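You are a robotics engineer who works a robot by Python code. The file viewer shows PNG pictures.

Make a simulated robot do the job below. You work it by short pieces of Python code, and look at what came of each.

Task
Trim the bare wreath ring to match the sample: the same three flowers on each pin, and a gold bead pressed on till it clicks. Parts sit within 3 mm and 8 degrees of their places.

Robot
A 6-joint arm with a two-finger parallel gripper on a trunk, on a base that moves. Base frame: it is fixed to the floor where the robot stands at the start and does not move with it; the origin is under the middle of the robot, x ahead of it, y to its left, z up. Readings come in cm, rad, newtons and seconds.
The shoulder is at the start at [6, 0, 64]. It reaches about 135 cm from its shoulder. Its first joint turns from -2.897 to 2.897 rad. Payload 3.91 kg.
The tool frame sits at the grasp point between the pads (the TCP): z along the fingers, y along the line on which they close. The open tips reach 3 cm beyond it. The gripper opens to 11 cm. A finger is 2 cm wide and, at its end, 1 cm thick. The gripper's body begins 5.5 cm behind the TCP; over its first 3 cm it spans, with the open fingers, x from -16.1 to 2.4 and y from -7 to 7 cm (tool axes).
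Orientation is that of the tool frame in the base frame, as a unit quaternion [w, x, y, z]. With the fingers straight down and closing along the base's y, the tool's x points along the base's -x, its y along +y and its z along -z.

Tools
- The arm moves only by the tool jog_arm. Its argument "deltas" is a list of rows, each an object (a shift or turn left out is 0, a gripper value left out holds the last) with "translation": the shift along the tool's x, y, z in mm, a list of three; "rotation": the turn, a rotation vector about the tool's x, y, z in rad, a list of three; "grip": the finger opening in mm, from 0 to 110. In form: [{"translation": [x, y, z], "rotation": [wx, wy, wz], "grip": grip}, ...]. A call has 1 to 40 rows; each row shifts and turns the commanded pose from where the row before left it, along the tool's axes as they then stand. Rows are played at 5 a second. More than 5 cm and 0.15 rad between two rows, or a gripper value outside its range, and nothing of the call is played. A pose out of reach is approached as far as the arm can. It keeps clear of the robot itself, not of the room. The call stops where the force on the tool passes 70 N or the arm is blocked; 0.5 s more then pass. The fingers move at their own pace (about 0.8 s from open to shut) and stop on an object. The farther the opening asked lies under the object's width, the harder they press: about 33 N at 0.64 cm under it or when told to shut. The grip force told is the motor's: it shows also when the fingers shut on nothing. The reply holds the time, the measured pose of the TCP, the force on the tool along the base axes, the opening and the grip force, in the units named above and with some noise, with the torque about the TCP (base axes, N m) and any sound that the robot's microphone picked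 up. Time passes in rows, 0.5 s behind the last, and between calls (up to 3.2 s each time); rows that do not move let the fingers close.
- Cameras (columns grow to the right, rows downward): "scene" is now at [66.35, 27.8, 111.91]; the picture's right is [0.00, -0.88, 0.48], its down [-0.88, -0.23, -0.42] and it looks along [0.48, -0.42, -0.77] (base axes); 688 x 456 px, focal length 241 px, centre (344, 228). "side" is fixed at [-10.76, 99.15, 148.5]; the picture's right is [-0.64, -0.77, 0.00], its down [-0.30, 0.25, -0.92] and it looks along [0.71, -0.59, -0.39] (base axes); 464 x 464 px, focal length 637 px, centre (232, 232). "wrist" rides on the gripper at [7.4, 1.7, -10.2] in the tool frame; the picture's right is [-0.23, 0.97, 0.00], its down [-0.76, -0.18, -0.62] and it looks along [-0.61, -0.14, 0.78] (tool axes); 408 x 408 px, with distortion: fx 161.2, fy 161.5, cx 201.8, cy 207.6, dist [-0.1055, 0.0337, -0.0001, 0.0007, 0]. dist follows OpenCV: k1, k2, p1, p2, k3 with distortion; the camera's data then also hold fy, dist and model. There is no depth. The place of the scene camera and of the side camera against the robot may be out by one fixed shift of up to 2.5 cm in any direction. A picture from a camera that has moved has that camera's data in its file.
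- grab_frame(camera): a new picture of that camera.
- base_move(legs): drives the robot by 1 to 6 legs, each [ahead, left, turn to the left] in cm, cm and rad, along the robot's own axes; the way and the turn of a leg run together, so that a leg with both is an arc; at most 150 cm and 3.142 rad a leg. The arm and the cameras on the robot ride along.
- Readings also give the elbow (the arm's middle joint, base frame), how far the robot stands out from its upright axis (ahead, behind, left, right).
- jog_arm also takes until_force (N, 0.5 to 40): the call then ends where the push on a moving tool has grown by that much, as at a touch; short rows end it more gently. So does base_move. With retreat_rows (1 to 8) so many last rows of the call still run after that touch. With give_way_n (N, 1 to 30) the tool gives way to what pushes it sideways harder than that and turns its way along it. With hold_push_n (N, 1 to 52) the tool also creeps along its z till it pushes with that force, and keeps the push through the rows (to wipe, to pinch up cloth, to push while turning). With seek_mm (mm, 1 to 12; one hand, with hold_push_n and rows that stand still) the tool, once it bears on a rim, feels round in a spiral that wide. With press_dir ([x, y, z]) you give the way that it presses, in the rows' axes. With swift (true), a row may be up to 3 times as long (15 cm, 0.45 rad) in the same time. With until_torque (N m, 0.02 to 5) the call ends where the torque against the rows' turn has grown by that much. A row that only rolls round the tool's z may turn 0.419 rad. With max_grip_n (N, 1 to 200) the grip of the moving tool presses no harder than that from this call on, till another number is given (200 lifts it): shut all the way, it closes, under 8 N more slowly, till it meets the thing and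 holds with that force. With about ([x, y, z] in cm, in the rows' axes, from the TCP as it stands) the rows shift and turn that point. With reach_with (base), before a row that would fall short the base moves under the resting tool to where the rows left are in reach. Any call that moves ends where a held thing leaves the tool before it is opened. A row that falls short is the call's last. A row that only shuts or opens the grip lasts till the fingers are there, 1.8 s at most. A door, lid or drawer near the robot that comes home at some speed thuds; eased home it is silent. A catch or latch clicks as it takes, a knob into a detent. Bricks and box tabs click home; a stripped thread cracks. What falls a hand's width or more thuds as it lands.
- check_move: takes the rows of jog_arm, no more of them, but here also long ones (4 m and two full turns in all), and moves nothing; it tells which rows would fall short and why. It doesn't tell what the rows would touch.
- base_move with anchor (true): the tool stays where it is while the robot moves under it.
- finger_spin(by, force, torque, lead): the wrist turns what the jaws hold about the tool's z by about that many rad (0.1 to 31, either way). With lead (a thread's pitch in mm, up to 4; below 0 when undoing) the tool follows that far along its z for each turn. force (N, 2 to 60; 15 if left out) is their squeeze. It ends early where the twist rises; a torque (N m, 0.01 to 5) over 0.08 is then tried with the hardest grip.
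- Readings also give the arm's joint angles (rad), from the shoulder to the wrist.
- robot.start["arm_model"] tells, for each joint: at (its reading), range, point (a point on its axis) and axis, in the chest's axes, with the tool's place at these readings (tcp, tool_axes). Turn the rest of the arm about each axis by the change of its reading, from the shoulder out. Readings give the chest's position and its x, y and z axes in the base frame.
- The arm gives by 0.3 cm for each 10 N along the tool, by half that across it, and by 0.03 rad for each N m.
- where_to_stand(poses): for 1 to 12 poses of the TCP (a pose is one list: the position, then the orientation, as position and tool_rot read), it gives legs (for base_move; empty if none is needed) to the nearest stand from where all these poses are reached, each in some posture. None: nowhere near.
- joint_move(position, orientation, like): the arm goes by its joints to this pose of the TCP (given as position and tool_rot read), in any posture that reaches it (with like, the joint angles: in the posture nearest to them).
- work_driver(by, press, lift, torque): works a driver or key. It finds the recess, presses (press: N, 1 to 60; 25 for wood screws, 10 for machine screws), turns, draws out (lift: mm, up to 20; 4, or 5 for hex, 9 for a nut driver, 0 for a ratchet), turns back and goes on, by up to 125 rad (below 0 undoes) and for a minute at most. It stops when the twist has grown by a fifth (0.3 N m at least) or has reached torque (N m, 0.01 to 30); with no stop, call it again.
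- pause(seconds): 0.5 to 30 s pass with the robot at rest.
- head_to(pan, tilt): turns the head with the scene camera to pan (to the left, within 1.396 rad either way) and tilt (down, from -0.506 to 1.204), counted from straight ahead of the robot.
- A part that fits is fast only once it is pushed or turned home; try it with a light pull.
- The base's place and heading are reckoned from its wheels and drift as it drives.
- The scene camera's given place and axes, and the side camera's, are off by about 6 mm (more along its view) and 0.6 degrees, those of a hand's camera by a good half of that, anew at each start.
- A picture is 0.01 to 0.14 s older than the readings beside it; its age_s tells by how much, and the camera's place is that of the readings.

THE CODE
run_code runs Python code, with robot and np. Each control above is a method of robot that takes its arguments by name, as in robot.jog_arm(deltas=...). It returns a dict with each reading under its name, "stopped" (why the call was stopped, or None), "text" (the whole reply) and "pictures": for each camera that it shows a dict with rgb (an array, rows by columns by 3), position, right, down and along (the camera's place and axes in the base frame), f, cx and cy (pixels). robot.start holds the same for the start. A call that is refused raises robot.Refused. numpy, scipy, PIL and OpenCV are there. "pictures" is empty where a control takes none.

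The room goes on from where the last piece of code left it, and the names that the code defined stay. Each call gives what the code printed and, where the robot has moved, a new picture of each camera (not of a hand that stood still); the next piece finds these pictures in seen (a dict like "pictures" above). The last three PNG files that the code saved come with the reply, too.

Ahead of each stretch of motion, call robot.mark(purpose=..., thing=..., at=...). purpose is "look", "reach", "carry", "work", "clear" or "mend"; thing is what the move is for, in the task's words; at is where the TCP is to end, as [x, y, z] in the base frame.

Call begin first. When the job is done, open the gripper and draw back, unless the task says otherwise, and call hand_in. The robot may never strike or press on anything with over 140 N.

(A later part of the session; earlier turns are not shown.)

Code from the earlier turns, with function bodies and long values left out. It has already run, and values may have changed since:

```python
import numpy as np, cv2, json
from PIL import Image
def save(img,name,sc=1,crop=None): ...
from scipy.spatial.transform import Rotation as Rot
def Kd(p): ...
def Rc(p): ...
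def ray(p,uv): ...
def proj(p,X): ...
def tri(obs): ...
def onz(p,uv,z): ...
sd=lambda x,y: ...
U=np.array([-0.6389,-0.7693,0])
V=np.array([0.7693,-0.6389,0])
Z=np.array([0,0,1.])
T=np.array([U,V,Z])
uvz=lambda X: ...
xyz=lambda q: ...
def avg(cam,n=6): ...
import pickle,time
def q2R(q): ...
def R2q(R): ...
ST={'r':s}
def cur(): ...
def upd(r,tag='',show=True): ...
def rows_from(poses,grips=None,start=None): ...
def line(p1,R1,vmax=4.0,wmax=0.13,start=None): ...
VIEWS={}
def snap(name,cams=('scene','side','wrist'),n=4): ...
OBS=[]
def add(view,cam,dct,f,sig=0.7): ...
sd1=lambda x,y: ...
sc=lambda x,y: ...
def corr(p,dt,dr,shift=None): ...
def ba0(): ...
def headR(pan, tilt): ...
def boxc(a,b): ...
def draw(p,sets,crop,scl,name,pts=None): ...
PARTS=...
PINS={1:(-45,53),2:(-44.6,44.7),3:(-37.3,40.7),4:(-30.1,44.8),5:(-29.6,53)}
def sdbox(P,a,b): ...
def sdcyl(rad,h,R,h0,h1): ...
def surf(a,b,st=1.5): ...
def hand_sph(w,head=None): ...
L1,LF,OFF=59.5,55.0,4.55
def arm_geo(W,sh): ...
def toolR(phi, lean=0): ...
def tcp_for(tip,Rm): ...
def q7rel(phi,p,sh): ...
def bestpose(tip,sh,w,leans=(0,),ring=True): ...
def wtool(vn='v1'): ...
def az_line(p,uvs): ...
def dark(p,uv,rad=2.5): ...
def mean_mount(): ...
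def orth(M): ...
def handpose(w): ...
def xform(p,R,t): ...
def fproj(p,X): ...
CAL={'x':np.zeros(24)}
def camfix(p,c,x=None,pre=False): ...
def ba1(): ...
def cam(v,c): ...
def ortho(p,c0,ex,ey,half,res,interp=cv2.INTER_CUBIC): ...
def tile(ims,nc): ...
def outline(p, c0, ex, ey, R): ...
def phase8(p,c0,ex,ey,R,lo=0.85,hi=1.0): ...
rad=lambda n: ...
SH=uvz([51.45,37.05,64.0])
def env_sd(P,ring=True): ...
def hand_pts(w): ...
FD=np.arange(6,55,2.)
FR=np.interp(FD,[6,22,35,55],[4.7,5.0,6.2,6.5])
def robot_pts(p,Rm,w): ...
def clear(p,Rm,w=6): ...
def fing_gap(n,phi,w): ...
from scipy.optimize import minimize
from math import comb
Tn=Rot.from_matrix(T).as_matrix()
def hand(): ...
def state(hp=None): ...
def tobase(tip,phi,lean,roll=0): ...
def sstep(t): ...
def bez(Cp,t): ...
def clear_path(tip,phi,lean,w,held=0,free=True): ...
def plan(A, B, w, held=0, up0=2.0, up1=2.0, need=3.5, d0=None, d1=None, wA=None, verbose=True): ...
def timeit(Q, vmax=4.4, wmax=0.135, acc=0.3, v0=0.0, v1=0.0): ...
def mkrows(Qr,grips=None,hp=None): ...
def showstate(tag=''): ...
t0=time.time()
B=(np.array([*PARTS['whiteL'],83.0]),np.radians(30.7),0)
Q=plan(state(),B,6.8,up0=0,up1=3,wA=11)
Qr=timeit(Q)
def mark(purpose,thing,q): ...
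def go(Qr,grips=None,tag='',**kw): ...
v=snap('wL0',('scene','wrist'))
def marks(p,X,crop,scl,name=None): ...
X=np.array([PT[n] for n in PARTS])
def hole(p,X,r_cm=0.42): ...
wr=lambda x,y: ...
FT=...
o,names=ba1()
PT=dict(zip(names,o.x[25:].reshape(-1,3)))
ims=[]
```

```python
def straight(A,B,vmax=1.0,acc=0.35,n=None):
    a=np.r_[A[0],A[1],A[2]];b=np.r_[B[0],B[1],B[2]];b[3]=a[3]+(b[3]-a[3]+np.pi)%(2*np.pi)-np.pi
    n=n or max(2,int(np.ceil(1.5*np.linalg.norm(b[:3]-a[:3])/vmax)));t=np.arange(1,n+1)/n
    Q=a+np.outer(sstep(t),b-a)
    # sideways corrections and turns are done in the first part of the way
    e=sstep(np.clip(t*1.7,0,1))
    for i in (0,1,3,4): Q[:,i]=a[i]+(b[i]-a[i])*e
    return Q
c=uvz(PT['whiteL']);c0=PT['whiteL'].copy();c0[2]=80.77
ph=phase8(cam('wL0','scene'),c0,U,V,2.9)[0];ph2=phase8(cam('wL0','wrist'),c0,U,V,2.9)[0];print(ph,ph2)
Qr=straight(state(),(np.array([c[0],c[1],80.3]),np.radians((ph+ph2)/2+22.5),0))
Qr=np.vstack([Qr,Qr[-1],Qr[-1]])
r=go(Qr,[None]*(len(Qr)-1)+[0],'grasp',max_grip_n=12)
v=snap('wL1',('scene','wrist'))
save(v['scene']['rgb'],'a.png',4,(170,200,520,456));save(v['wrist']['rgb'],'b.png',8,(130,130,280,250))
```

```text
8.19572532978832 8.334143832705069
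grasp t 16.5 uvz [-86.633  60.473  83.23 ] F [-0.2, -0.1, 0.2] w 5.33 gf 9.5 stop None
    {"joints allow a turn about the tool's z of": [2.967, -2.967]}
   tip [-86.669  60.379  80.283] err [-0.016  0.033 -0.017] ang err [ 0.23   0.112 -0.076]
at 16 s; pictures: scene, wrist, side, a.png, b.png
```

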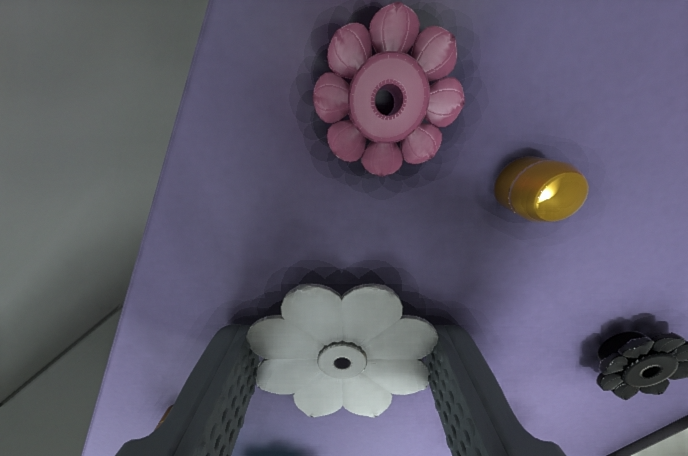

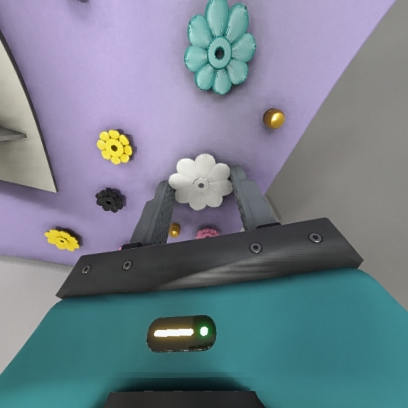

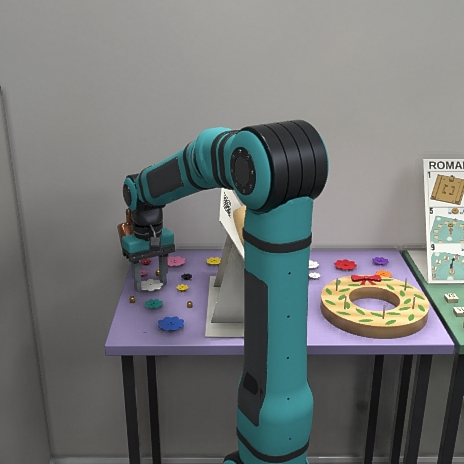

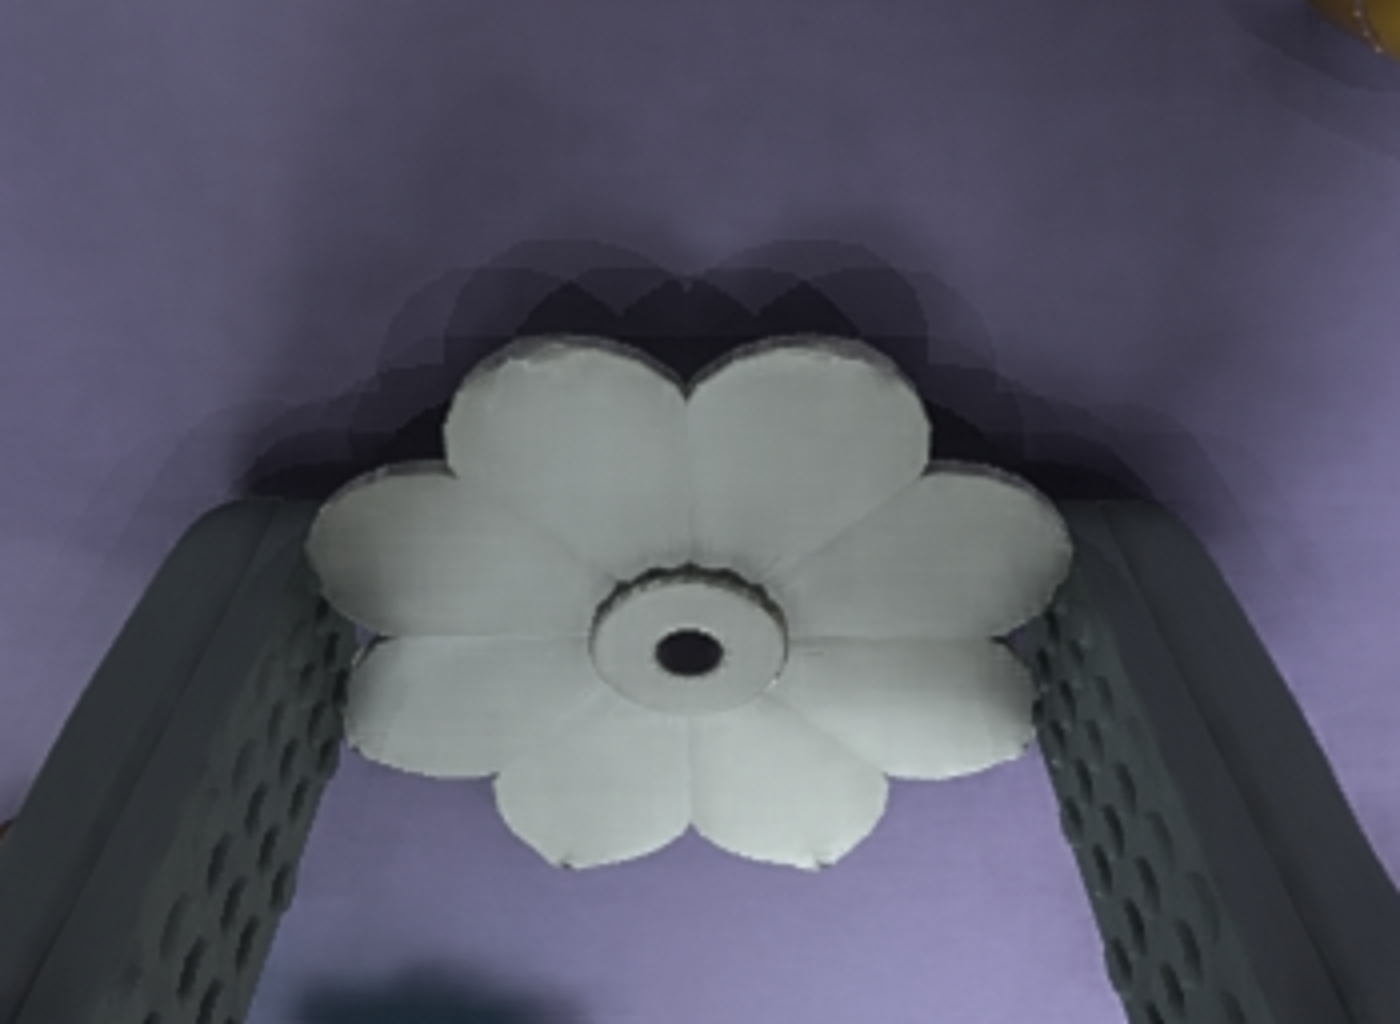

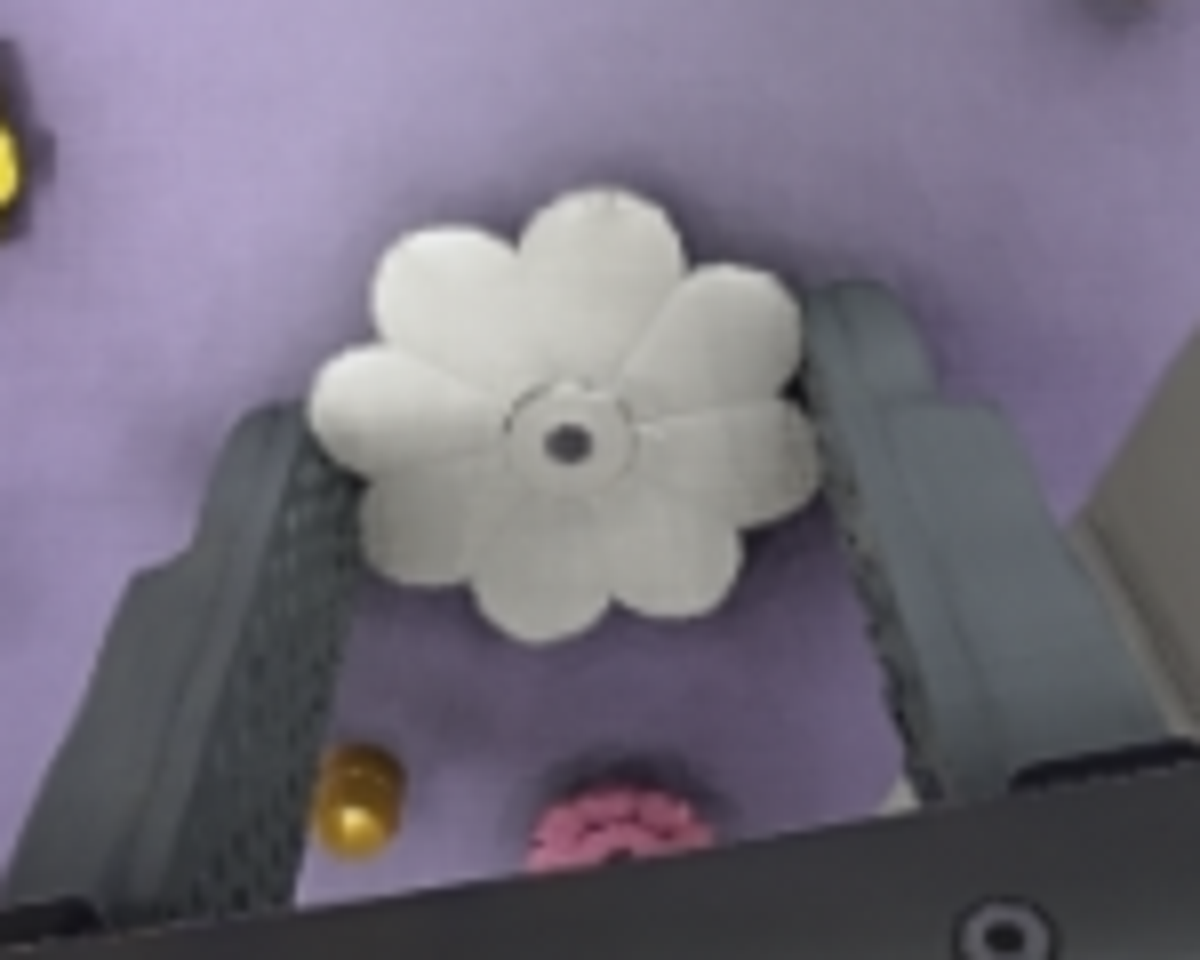

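```python
def toolRs(ph,ln):
    ph=np.atleast_1d(ph).astype(float);ln=np.atleast_1d(ln).astype(float);o=0*ph
    x=np.c_[np.sin(ph),-np.cos(ph),o];y=np.c_[-np.cos(ph),-np.sin(ph),o];z=np.c_[o,o,o-1];c=np.cos(ln)[:,None];s_=np.sin(ln)[:,None]
    return np.stack([x*c-z*s_,y,x*s_+z*c],2)
assert np.allclose(toolRs(.3,.2)[0],toolR(.3,.2))
def clear_batch(tips,ph,ln,w,held=0,free=True,names=False):
    Rm=toolRs(ph,ln);z=Rm[:,:,2];p=tips-3*z;P,r,nn=hand_pts(w);N=len(p)
    W=p-20.5*z;d=W-SH;D=np.hypot(d[:,0],d[:,1]);e=np.c_[d[:,0]/D,d[:,1]/D,0*D];L2=np.hypot(LF,OFF);dist=np.linalg.norm(d,axis=1)
    a=np.arctan2(d[:,2],D)+np.arccos(np.clip((L1**2+dist**2-L2**2)/(2*L1*dist),-1,1));E=SH+L1*(e*np.cos(a)[:,None]+np.outer(np.sin(a),Z))
    g=E-W;sl=np.arctan2(g[:,2],-(g*e).sum(1))+np.arctan2(OFF,LF);f=-e*np.cos(sl)[:,None]+np.outer(np.sin(sl),Z)
    ax=np.cross(f,z);ax/=np.linalg.norm(ax,axis=1)[:,None];an=np.arange(8)*np.pi/4
    A=np.concatenate([p[:,None]+np.einsum('nij,kj->nki',Rm,P),W[:,None]+np.array([-1,0,1])[None,:,None]*ax[:,None],W[:,None]+FD[None,:,None]*f[:,None],tips[:,None]+np.c_[held*np.cos(an),held*np.sin(an),0*an][None]],1)
    r=np.r_[r,[4.6]*3,FR,[0.2]*8];nn=np.r_[nn,['wrist']*3,['fore']*len(FD),['fing']*8];isf=nn=='fing'
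    Dd=env_sd(A.reshape(-1,3).astype(np.float32));Dd['table']=A.reshape(-1,3)[:,2]-80-(1.0 if free else 0);M=[];ks=list(Dd)
    for k in ks:
        dd=Dd[k].reshape(N,-1)-r
        if k in('table','ring'): dd=np.where(isf,dd*2+1 if free else 99,dd+1.0)
        M.append(dd)
    M=np.array(M);c=M.min((0,2))
    if names: return c,[(lambda ij:nn[ij[1]]+'-'+ks[ij[0]])(np.unravel_index(M[:,i].argmin(),M[:,i].shape)) for i in range(N)]
    return c
def plan(A,B,w,held=0,up0=2.0,up1=2.0,need=3.5,d0=None,d1=None,verbose=True):
    a,pa,la=A[:3];b,pb,lb=B[:3];a=np.array(a,float);b=np.array(b,float)
    d0=Z if d0 is None else d0;d1=Z if d1 is None else d1
    al=lambda p:np.arctan2(-(p[0]-SH[0]),p[1]-SH[1])
    pa=al(a)+q7rel(pa,a,SH);pb=al(b)+q7rel(pb,b,SH)
    a1=a+d0*up0;b1=b+d1*up1;dist=np.linalg.norm(a1-b1)
    over=(a[0]+69)*(b[0]+69)<0
    BM=bez(np.eye(6),np.linspace(0,1,200))
    def curve(x,n):
        Cp=np.array([a1,a1+d0*(abs(x[0])+1),x[2:5],x[5:8],b1+d1*(abs(x[1])+1),b1])
        Pd=BM@Cp;sd_=np.r_[0,np.cumsum(np.linalg.norm(np.diff(Pd,axis=0),axis=1))];L=sd_[-1]
        s_=np.linspace(0,1,n);P=np.c_[[np.interp(s_*L,sd_,Pd[:,i]) for i in range(3)]].T
        def ramp(t0,t1):
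            t0=float(np.clip(t0,0,.6));t1=float(np.clip(t1,t0+.35,1));return sstep((s_-t0)/(t1-t0))
        return P,pa+(pb-pa)*ramp(x[8],x[9]),la+(lb-la)*ramp(x[10],x[11]),s_*L,L
    ca,cb=clear_batch(np.array([a1,b1]),[pa,pb],[la,lb],w,held)
    def cost(x):
        P,ph,ln,s_,L=curve(x,30)
        req=np.minimum(need,np.minimum(ca-.1+s_*0.08,cb-.1+(L-s_)*0.08));c=clear_batch(P[1:-1],ph[1:-1],ln[1:-1],w,held);pen=(np.maximum(0,req[1:-1]-c)**2).sum()
        Dv=np.diff(P,axis=0);Dv/=np.linalg.norm(Dv,axis=1)[:,None];Dv=np.vstack([d0,Dv,-d1]);bend=(np.diff(Dv,axis=0)**2).sum()*29
        return L+25*pen+0.6*bend+((np.diff(ph)**2).sum()+(np.diff(ln)**2).sum()*3)*29*2
    m1=a1+(b1-a1)*0.25;m2=a1+(b1-a1)*0.75
    if over: m1[2]=m2[2]=122;x0=np.r_[22 if a[0]<-69 else 10,22 if b[0]<-69 else 10,m1,m2,.05,.95,.05,.95]
    else:
        m1[2]+=dist*.2;m2[2]+=dist*.2;x0=np.r_[dist*.15,dist*.15,m1,m2,.02,.95,.02,.95]
    scl=np.r_[[5]*8,[.1]*4]
    o=minimize(lambda y:cost(x0+y*scl),np.zeros(12),method='L-BFGS-B',options={'maxiter':60,'eps':5e-3,'maxfun':1100})
    x=x0+o.x*scl;P,ph,ln,s_,L=curve(x,160)
    Q=np.c_[P,ph,ln];c,nm=clear_batch(P,ph,ln,w,held,names=True);i=c.argmin();mid=(s_>10)&(s_<L-10)
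    if up0>0: Q=np.vstack([np.c_[np.linspace(a,a1,12)[:-1],[pa]*11,[la]*11],Q])
    if up1>0: Q=np.vstack([Q,np.c_[np.linspace(b1,b,12)[1:],[pb]*11,[lb]*11]])
    c2,n2=clear_batch(Q[:,:3],Q[:,3],Q[:,4],w,held,free=False,names=True);j=c2.argmin()
    if verbose: print('plan: L %.0f'%L,'ends %.1f %.1f'%(ca,cb),'min %.1f %s at %.0f'%(c[i],nm[i],s_[i]),'mid %.1f'%(c[mid].min() if mid.any() else 9),'all %.1f %s'%(c2[j],n2[j]),'top %.1f'%P[:,2].max())
    ST['minclear']=min(c[i],c2[j]);return Q
for pin in PINS:
    phs=np.arange(-157.5,180,22.5);tp=np.tile([*PINS[pin],83.3],(len(phs),1))
    print(pin,dict(zip(phs,np.round(clear_batch(tp,np.radians(phs),0*phs,6.2,free=False),1))))
t0=time.time();A=state()
Q=plan(A,(np.array([*PINS[4],93.5]),np.radians(22.5),0),5.4,held=2.9,up0=2,up1=0);Qr=timeit(Q);print(time.time()-t0);print(Qr)
print(robot.check_move(deltas=mkrows(Qr))['text'])
```

```text
1 {np.float64(-157.5): np.float64(2.0), np.float64(-135.0): np.float64(2.8), np.float64(-112.5): np.float64(3.7), np.float64(-90.0): np.float64(3.8), np.float64(-67.5): np.float64(4.6), np.float64(-45.0): np.float64(4.1), np.float64(-22.5): np.float64(2.5), np.float64(0.0): np.float64(2.0), np.float64(22.5): np.float64(2.0), np.float64(45.0): np.float64(0.9), np.float64(67.5): np.float64(1.2), np.float64(90.0): np.float64(0.8), np.float64(112.5): np.float64(0.7), np.float64(135.0): np.float64(1.4), np.float64(157.5): np.float64(2.1)}
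2 {np.float64(-157.5): np.float64(3.3), np.float64(-135.0): np.float64(3.8), np.float64(-112.5): np.float64(3.8), np.float64(-90.0): np.float64(3.3), np.float64(-67.5): np.float64(2.8), np.float64(-45.0): np.float64(4.1), np.float64(-22.5): np.float64(3.3), np.float64(0.0): np.float64(3.7), np.float64(22.5): np.float64(1.8), np.float64(45.0): np.float64(1.9), np.float64(67.5): np.float64(-0.1), np.float64(90.0): np.float64(0.5), np.float64(112.5): np.float64(-0.1), np.float64(135.0): np.float64(2.0), np.float64(157.5): np.float64(3.3)}
3 {np.float64(-157.5): np.float64(6.0), np.float64(-135.0): np.float64(6.0), np.float64(-112.5): np.float64(4.9), np.float64(-90.0): np.float64(3.8), np.float64(-67.5): np.float64(3.8), np.float64(-45.0): np.float64(3.8), np.float64(-22.5): np.float64(3.9), np.float64(0.0): np.float64(5.6), np.float64(22.5): np.float64(4.0), np.float64(45.0): np.float64(3.8), np.float64(67.5): np.float64(3.8), np.float64(90.0): np.float64(3.8), np.float64(112.5): np.float64(4.9), np.float64(135.0): np.float64(6.0), np.float64(157.5): np.float64(6.0)}
4 {np.float64(-157.5): np.float64(6.0), np.float64(-135.0): np.float64(6.0), np.float64(-112.5): np.float64(6.0), np.float64(-90.0): np.float64(6.0), np.float64(-67.5): np.float64(5.9), np.float64(-45.0): np.float64(4.2), np.float64(-22.5): np.float64(3.8), np.float64(0.0): np.float64(3.8), np.float64(22.5): np.float64(3.8), np.float64(45.0): np.float64(4.6), np.float64(67.5): np.float64(4.9), np.float64(90.0): np.float64(3.8), np.float64(112.5): np.float64(3.8), np.float64(135.0): np.float64(3.8), np.float64(157.5): np.float64(3.9)}
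5 {np.float64(-157.5): np.float64(3.8), np.float64(-135.0): np.float64(4.6), np.float64(-112.5): np.float64(6.0), np.float64(-90.0): np.float64(6.0), np.float64(-67.5): np.float64(6.0), np.float64(-45.0): np.float64(6.0), np.float64(-22.5): np.float64(6.0), np.float64(0.0): np.float64(5.9), np.float64(22.5): np.float64(6.0), np.float64(45.0): np.float64(6.0), np.float64(67.5): np.float64(6.0), np.float64(90.0): np.float64(6.0), np.float64(112.5): np.float64(5.9), np.float64(135.0): np.float64(4.2), np.float64(157.5): np.float64(3.8)}
plan: L 85 ends 3.2 14.0 min 3.2 fing-table at 0 mid 3.4 all 3.4 fing-board top 111.3
42.320794105529785
[[-86.669  60.379  81.109   0.541   0.002]
 [-86.664  60.375  83.179   0.541   0.002]
 [-86.567  60.299  86.505   0.541   0.002]
 [-86.192  60.05   90.731   0.54    0.002]
 [-85.409  59.612  94.93    0.536   0.002]
 [-84.079  58.977  98.96    0.53    0.002]
 [-82.069  58.144 102.657   0.522   0.002]
 [-79.338  57.149 105.808   0.513   0.002]
 [-75.983  56.054 108.243   0.502   0.001]
 [-72.196  54.929 109.913   0.491   0.001]
 [-68.164  53.821 110.882   0.478   0.001]
 [-64.022  52.755 111.252   0.466   0.001]
 [-59.853  51.738 111.119   0.453   0.001]
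 [-55.706  50.772 110.556   0.441   0.001]
 [-51.617  49.854 109.617   0.43    0.   ]
 [-47.613  48.984 108.331   0.419   0.   ]
 [-43.719  48.16  106.717   0.41    0.   ]
 [-39.97   47.383 104.771   0.403   0.   ]
 [-36.419  46.658 102.468   0.397   0.   ]
 [-33.322  46.031  99.894   0.394   0.   ]
 [-31.187  45.599  97.506   0.393   0.   ]
 [-29.981  45.353  95.504   0.393   0.   ]
 [-29.542  45.263  94.104   0.393   0.   ]
 [-29.486  45.251  93.5     0.393   0.   ]]
every row is in reach
at 16 s; pictures: scene, wrist, side
```

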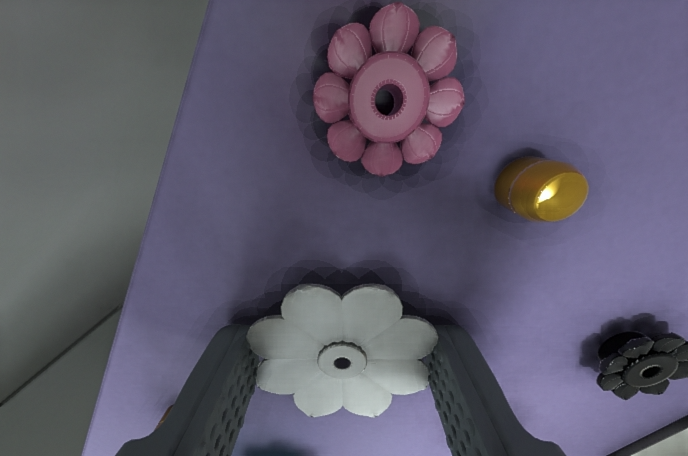

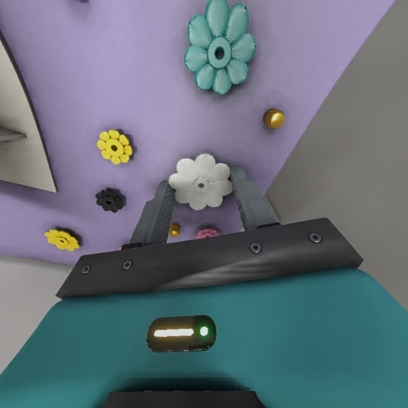

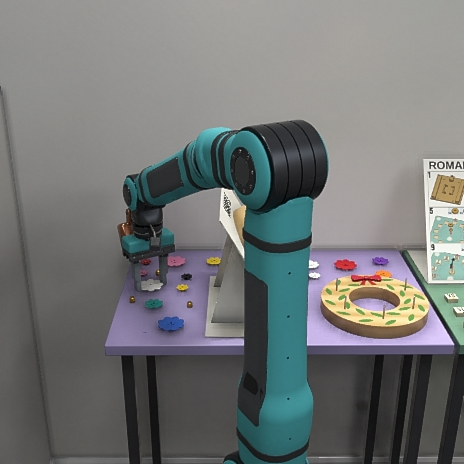

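```python
mark('carry','large white flower to the lower right pin',np.r_[PINS[4],83.4,Qr[-1,3:]])
r=go(Qr,None,'carry')
v=snap('wL2',('scene','wrist'),6)
X=np.array([PT['p%d'%i] for i in PINS]+[PT[n] for n in PARTS])
marks(cam('wL2','scene'),X,(0,0,688,456),2.2,'a.png');marks(cam('wL2','wrist'),X,(100,80,330,260),6,'b.png');
```

```text
carry t 21.7 uvz [-29.186  45.02   96.31 ] F [0.3, -0.3, -0.3] w 5.29 gf 9.8 stop None
    {"joints allow a turn about the tool's z of": [4.189, -1.745]}
   tip [-29.326  45.015  93.236] err [ 0.159 -0.237 -0.264] ang err [ 0.021 -0.201 -0.004]
at 22 s; pictures: scene, wrist, side, a.png, b.png
```

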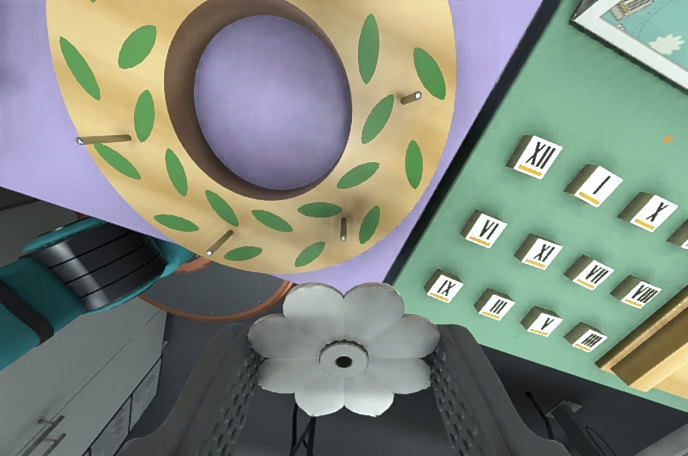

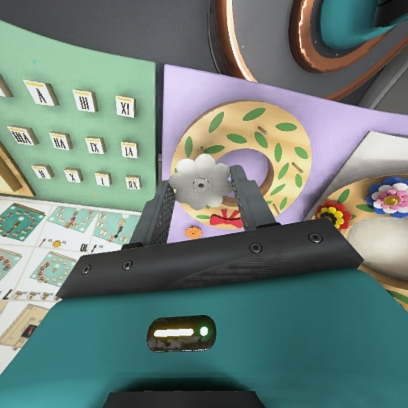

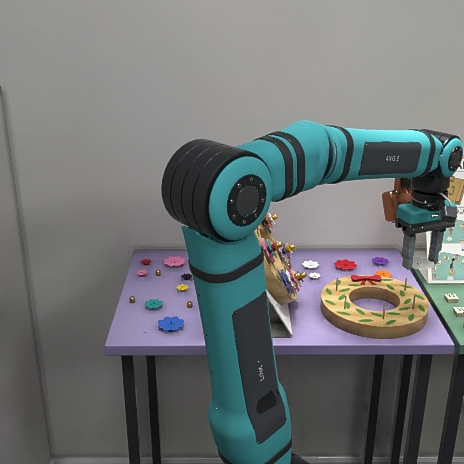

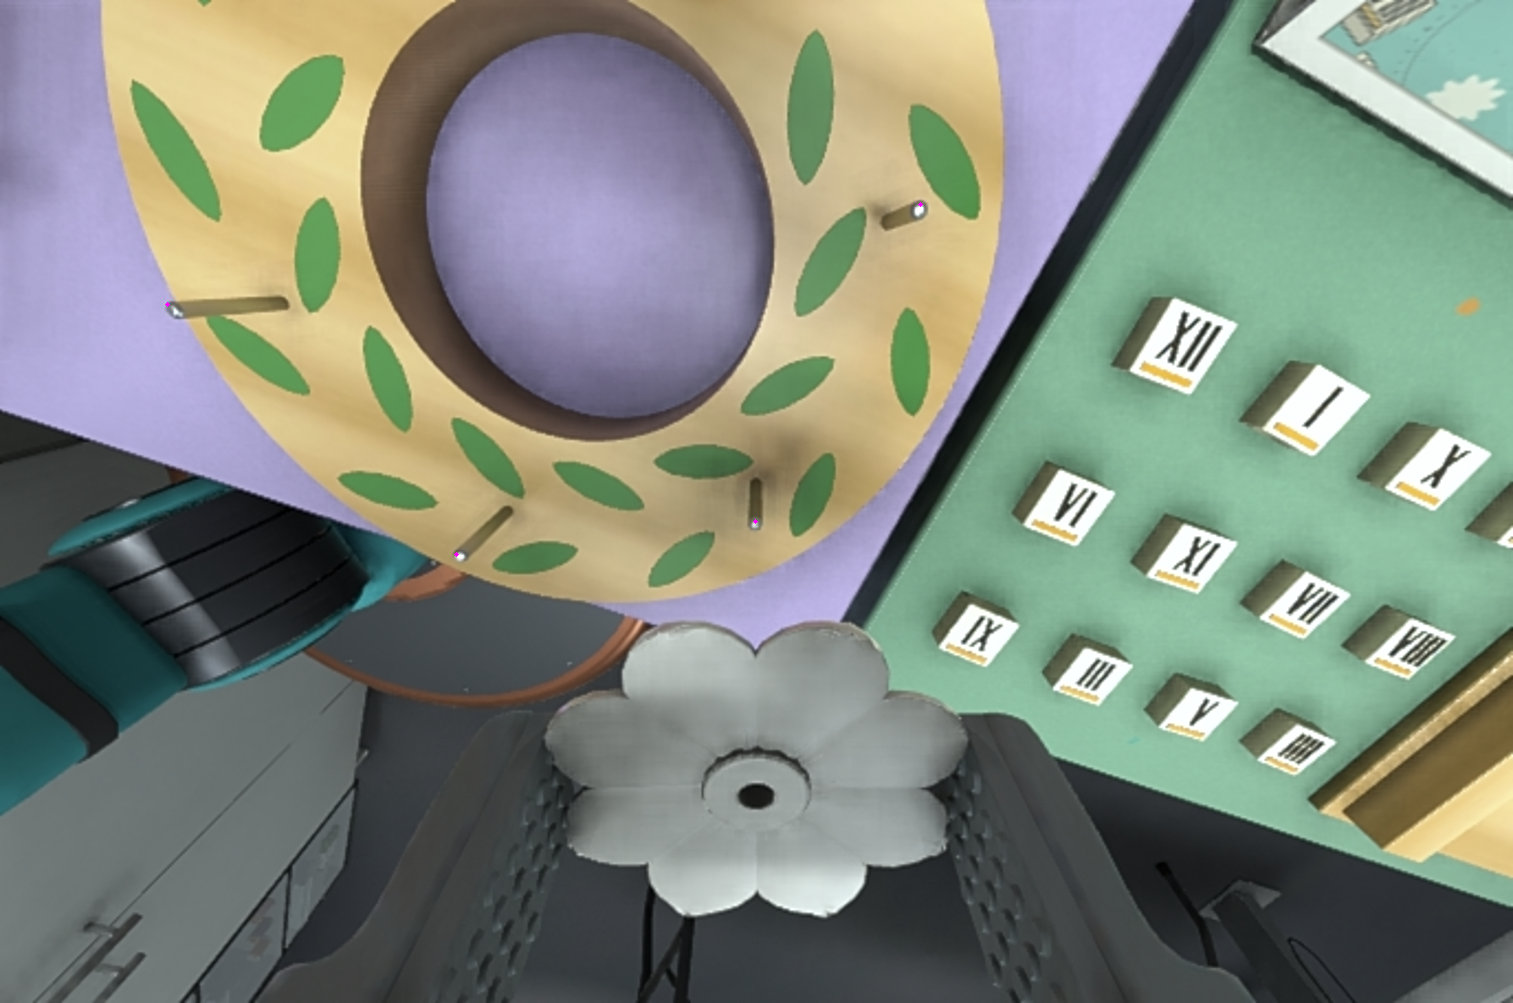

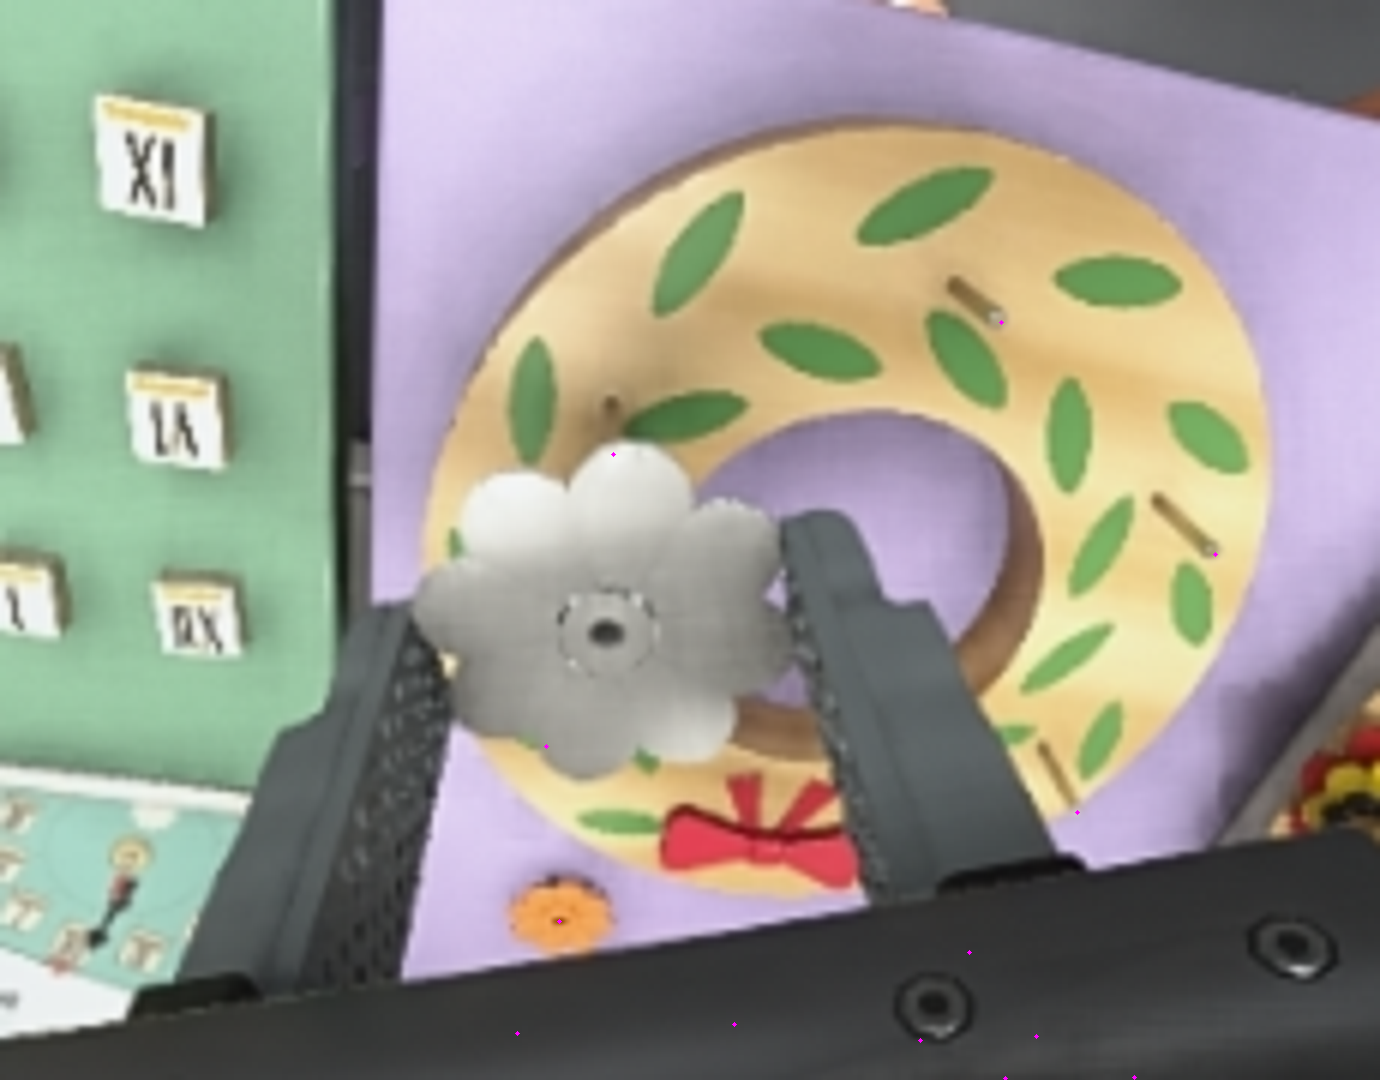

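```python
from scipy import ndimage as ndi
ZR=82.97
RC=xyz([-36.7,49.6,ZR])
def leaves(p,c0=None,res=0.03):
    c0=RC if c0 is None else c0
    im=ortho(p,c0,U,V,12.0,res,cv2.INTER_LINEAR).astype(float);n=im.shape[0]
    # mask out what lies behind the camera or outside the picture
    g=(im[...,1]-im[...,0])/(im.sum(2)+30)
    gb=(im[...,1]-im[...,2])/(im.sum(2)+30)
    m=(g>0.035)&(gb>0.06);lab,k=ndi.label(m);out=[]
    for i,sl in enumerate(ndi.find_objects(lab)):
        sl=tuple(slice(max(0,a.start-16),a.stop+16) for a in sl);mi=lab[sl]==i+1
        if not 1.6<mi.sum()*res**2<3.4: continue
        din=ndi.distance_transform_edt(mi);dout=ndi.distance_transform_edt(~mi)
        ring_=(dout>7)&(dout<12);core=din>6
        if core.sum()<20: continue
        d=im[sl][...,1]-im[sl][...,0];hi=np.median(d[core]);lo=np.median(d[ring_])
        f=np.clip(((d-lo)/(hi-lo)-.5)*2.5+.5,0,1)*(dout<7)
        ys,xs=np.mgrid[sl[0].start:sl[0].start+mi.shape[0],sl[1].start:sl[1].start+mi.shape[1]]
        A=f.sum();cx=(f*xs).sum()/A;cy=(f*ys).sum()/A
        Cv=np.cov(np.c_[xs.ravel(),ys.ravel()].T,aweights=f.ravel()+1e-12);ev=np.sqrt(np.linalg.eigvalsh(Cv))*2*res
        X=c0+(cx-(n-1)/2)*res*U-(cy-(n-1)/2)*res*V
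        if not 5.6<np.linalg.norm(X-c0)<11.2 or (X-p['position'])@p['along']<1: continue
        out.append((X,A*res**2,ev[1],ev[0]))
    return out
L0=leaves(cam('v1','scene'));print(len(L0));print(np.array([[np.linalg.norm(l[0]-RC),np.degrees(np.arctan2((l[0]-RC)@V,(l[0]-RC)@U)),*l[1:]] for l in sorted(L0,key=lambda l:(np.linalg.norm(l[0]-RC)>8.3,np.arctan2((l[0]-RC)@V,(l[0]-RC)@U)))]))
for vn,c in (('wL2','scene'),('wL2','wrist'),('v1a','scene'),('v0','scene'),('v1','wrist')):
    L=leaves(cam(vn,c));print(vn,c,len(L));print(np.array([l[1:] for l in L]).T)
```

```text
22
[[   6.947 -156.203    2.275    1.429    0.516]
 [   6.915 -126.737    2.306    1.418    0.527]
 [   6.899  -97.378    2.298    1.436    0.517]
 [   6.906  -67.916    2.338    1.436    0.526]
 [   6.941  -38.661    2.35     1.445    0.525]
 [   6.988   -9.342    2.381    1.435    0.535]
 [   7.027   19.425    2.416    1.471    0.528]
 [   7.056   48.124    2.375    1.425    0.537]
 [   7.055  117.58     2.387    1.418    0.547]
 [   7.046  146.041    2.267    1.428    0.516]
 [   7.012  175.166    2.269    1.376    0.536]
 [   9.996 -170.393    2.261    1.424    0.516]
 [   9.938 -141.171    2.24     1.414    0.514]
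 [   9.893 -111.859    2.314    1.421    0.527]
 [   9.897  -82.676    2.335    1.44     0.523]
 [   9.922  -53.404    2.385    1.456    0.526]
 [   9.967  -24.243    2.422    1.468    0.53 ]
 [  10.021    4.667    2.427    1.47     0.531]
 [  10.052   33.547    2.409    1.458    0.534]
 [  10.138   61.872    2.192    1.307    0.544]
 [  10.067  131.994    2.228    1.42     0.509]
 [  10.04   160.762    2.26     1.416    0.518]]
wL2 scene 17
[[2.517 2.518 2.484 2.46  2.522 2.495 2.499 2.491 2.467 2.471 2.472 2.45  2.426 2.445 2.426 2.414 2.449]
 [1.491 1.494 1.483 1.473 1.489 1.488 1.487 1.484 1.482 1.476 1.477 1.471 1.464 1.472 1.466 1.465 1.471]
 [0.54  0.539 0.536 0.535 0.541 0.537 0.538 0.537 0.534 0.537 0.536 0.534 0.532 0.533 0.531 0.529 0.535]]
wL2 wrist 14
[[1.953 2.048 2.275 2.299 2.209 2.235 2.289 2.37  2.351 2.316 2.29  2.338 2.303 2.387]
 [1.2   1.341 1.342 1.403 1.406 1.445 1.437 1.4   1.452 1.411 1.425 1.428 1.429 1.455]
 [0.536 0.502 0.556 0.536 0.514 0.503 0.523 0.551 0.527 0.532 0.521 0.531 0.522 0.531]]
v1a scene 19
[[2.192 2.282 2.364 2.34  2.298 2.341 2.357 2.39  2.338 2.336 2.432 2.473 2.405 2.49  2.456 2.492 2.545 2.449 2.502]
 [1.311 1.439 1.425 1.406 1.442 1.442 1.452 1.453 1.452 1.437 1.452 1.485 1.469 1.474 1.475 1.486 1.49  1.474 1.487]
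 [0.543 0.514 0.537 0.539 0.516 0.525 0.524 0.532 0.52  0.525 0.539 0.535 0.527 0.542 0.535 0.537 0.547 0.533 0.538]]
v0 scene 16
[[2.112 2.144 2.142 1.91  2.163 2.198 2.2   2.134 2.181 2.253 2.256 1.908 2.292 2.27  1.858 1.636]
 [1.356 1.334 1.328 1.191 1.383 1.381 1.385 1.33  1.372 1.396 1.399 1.208 1.408 1.408 1.163 1.199]
 [0.508 0.526 0.53  0.528 0.51  0.519 0.518 0.525 0.516 0.523 0.525 0.52  0.531 0.523 0.529 0.453]]
v1 wrist 22
[[2.068 2.006 1.879 2.412 2.011 2.238 1.904 2.366 2.067 2.255 2.506 1.963 2.038 2.073 2.101 1.715 1.824 2.036 1.913 2.046 1.9   2.195]
 [1.038 1.188 1.014 1.227 1.145 1.127 1.161 1.293 1.222 1.177 1.321 1.135 1.232 1.2   1.246 1.155 1.189 1.235 1.291 1.299 1.154 1.254]
 [0.657 0.561 0.614 0.644 0.583 0.655 0.544 0.6   0.559 0.632 0.622 0.573 0.547 0.569 0.556 0.491 0.507 0.544 0.492 0.522 0.542 0.575]]
at 22 s; pictures: none, as the robot has not moved
```

```python
def leaf_local(ri=7.0,ro=10.0,st=29.09,a0=117.3):
    a=np.radians(np.r_[a0+st*np.arange(11),a0+st/2+st*np.arange(11)]);r=np.r_[[ri]*11,[ro]*11]
    return np.c_[r*np.cos(a),r*np.sin(a),0*a]
def ring_world(L,rp): return (Rot.from_rotvec([0,0,rp[3]]).apply(L)+rp[:3])@Tn
RP=np.array([-36.7,49.53,82.97,0.0]);LL=leaf_local()
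def leaf_obs(p,tol=0.6,strict=True):
    W=ring_world(LL,RP);out=[];c0=Tn.T@RP[:3]
    L=leaves(p,c0)
    if not L: return out
    for X,A,a,b in L:
        d=np.linalg.norm(W-X,axis=1);i=d.argmin();px=np.linalg.norm(X-p['position'])/p['f']
        # blur shrinks far leaves a little; drop those that are cut
        if d[i]<tol and a>1.50-0.75*px-0.025 and A>2.56-2.4*px-0.06 and b<0.58: out.append((i,fproj(p,X)[0],X-W[i]))
    return out
LO={}
for vn,c in (('wL2','scene'),('wL2','wrist'),('v1a','scene'),('v1','scene')):
    LO[vn,c]=leaf_obs(cam(vn,c));print(vn,c,len(LO[vn,c]),np.mean([o[2] for o in LO[vn,c]],0),np.std([o[2] for o in LO[vn,c]],0))
# pin close-ups
ims=[]
for vn,c in (('wL2','scene'),('v1a','scene'),('v1','scene'),('v0','scene'),('wL2','wrist')):
    p=cam(vn,c)
    for i in PINS:
        X=PT['p%d'%i]-[0,0,1.5];d=X-p['position'];d/=np.linalg.norm(d);ex=np.cross(d,Z);ex/=np.linalg.norm(ex);ey=np.cross(ex,d)
        ims.append(ortho(p,X,ex,ey,1.6,0.0125))
Image.fromarray(tile(ims,5)).save('a.png')
```

```text
wL2 scene 17 [ 0.006 -0.089  0.   ] [0.042 0.039 0.   ]
wL2 wrist 13 [ 0.071 -0.093  0.   ] [0.038 0.034 0.   ]
v1a scene 18 [ 0.091 -0.087  0.   ] [0.032 0.027 0.   ]
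v1 scene 21 [ 0.106 -0.085  0.   ] [0.028 0.029 0.   ]
at 22 s; pictures: a.png
```

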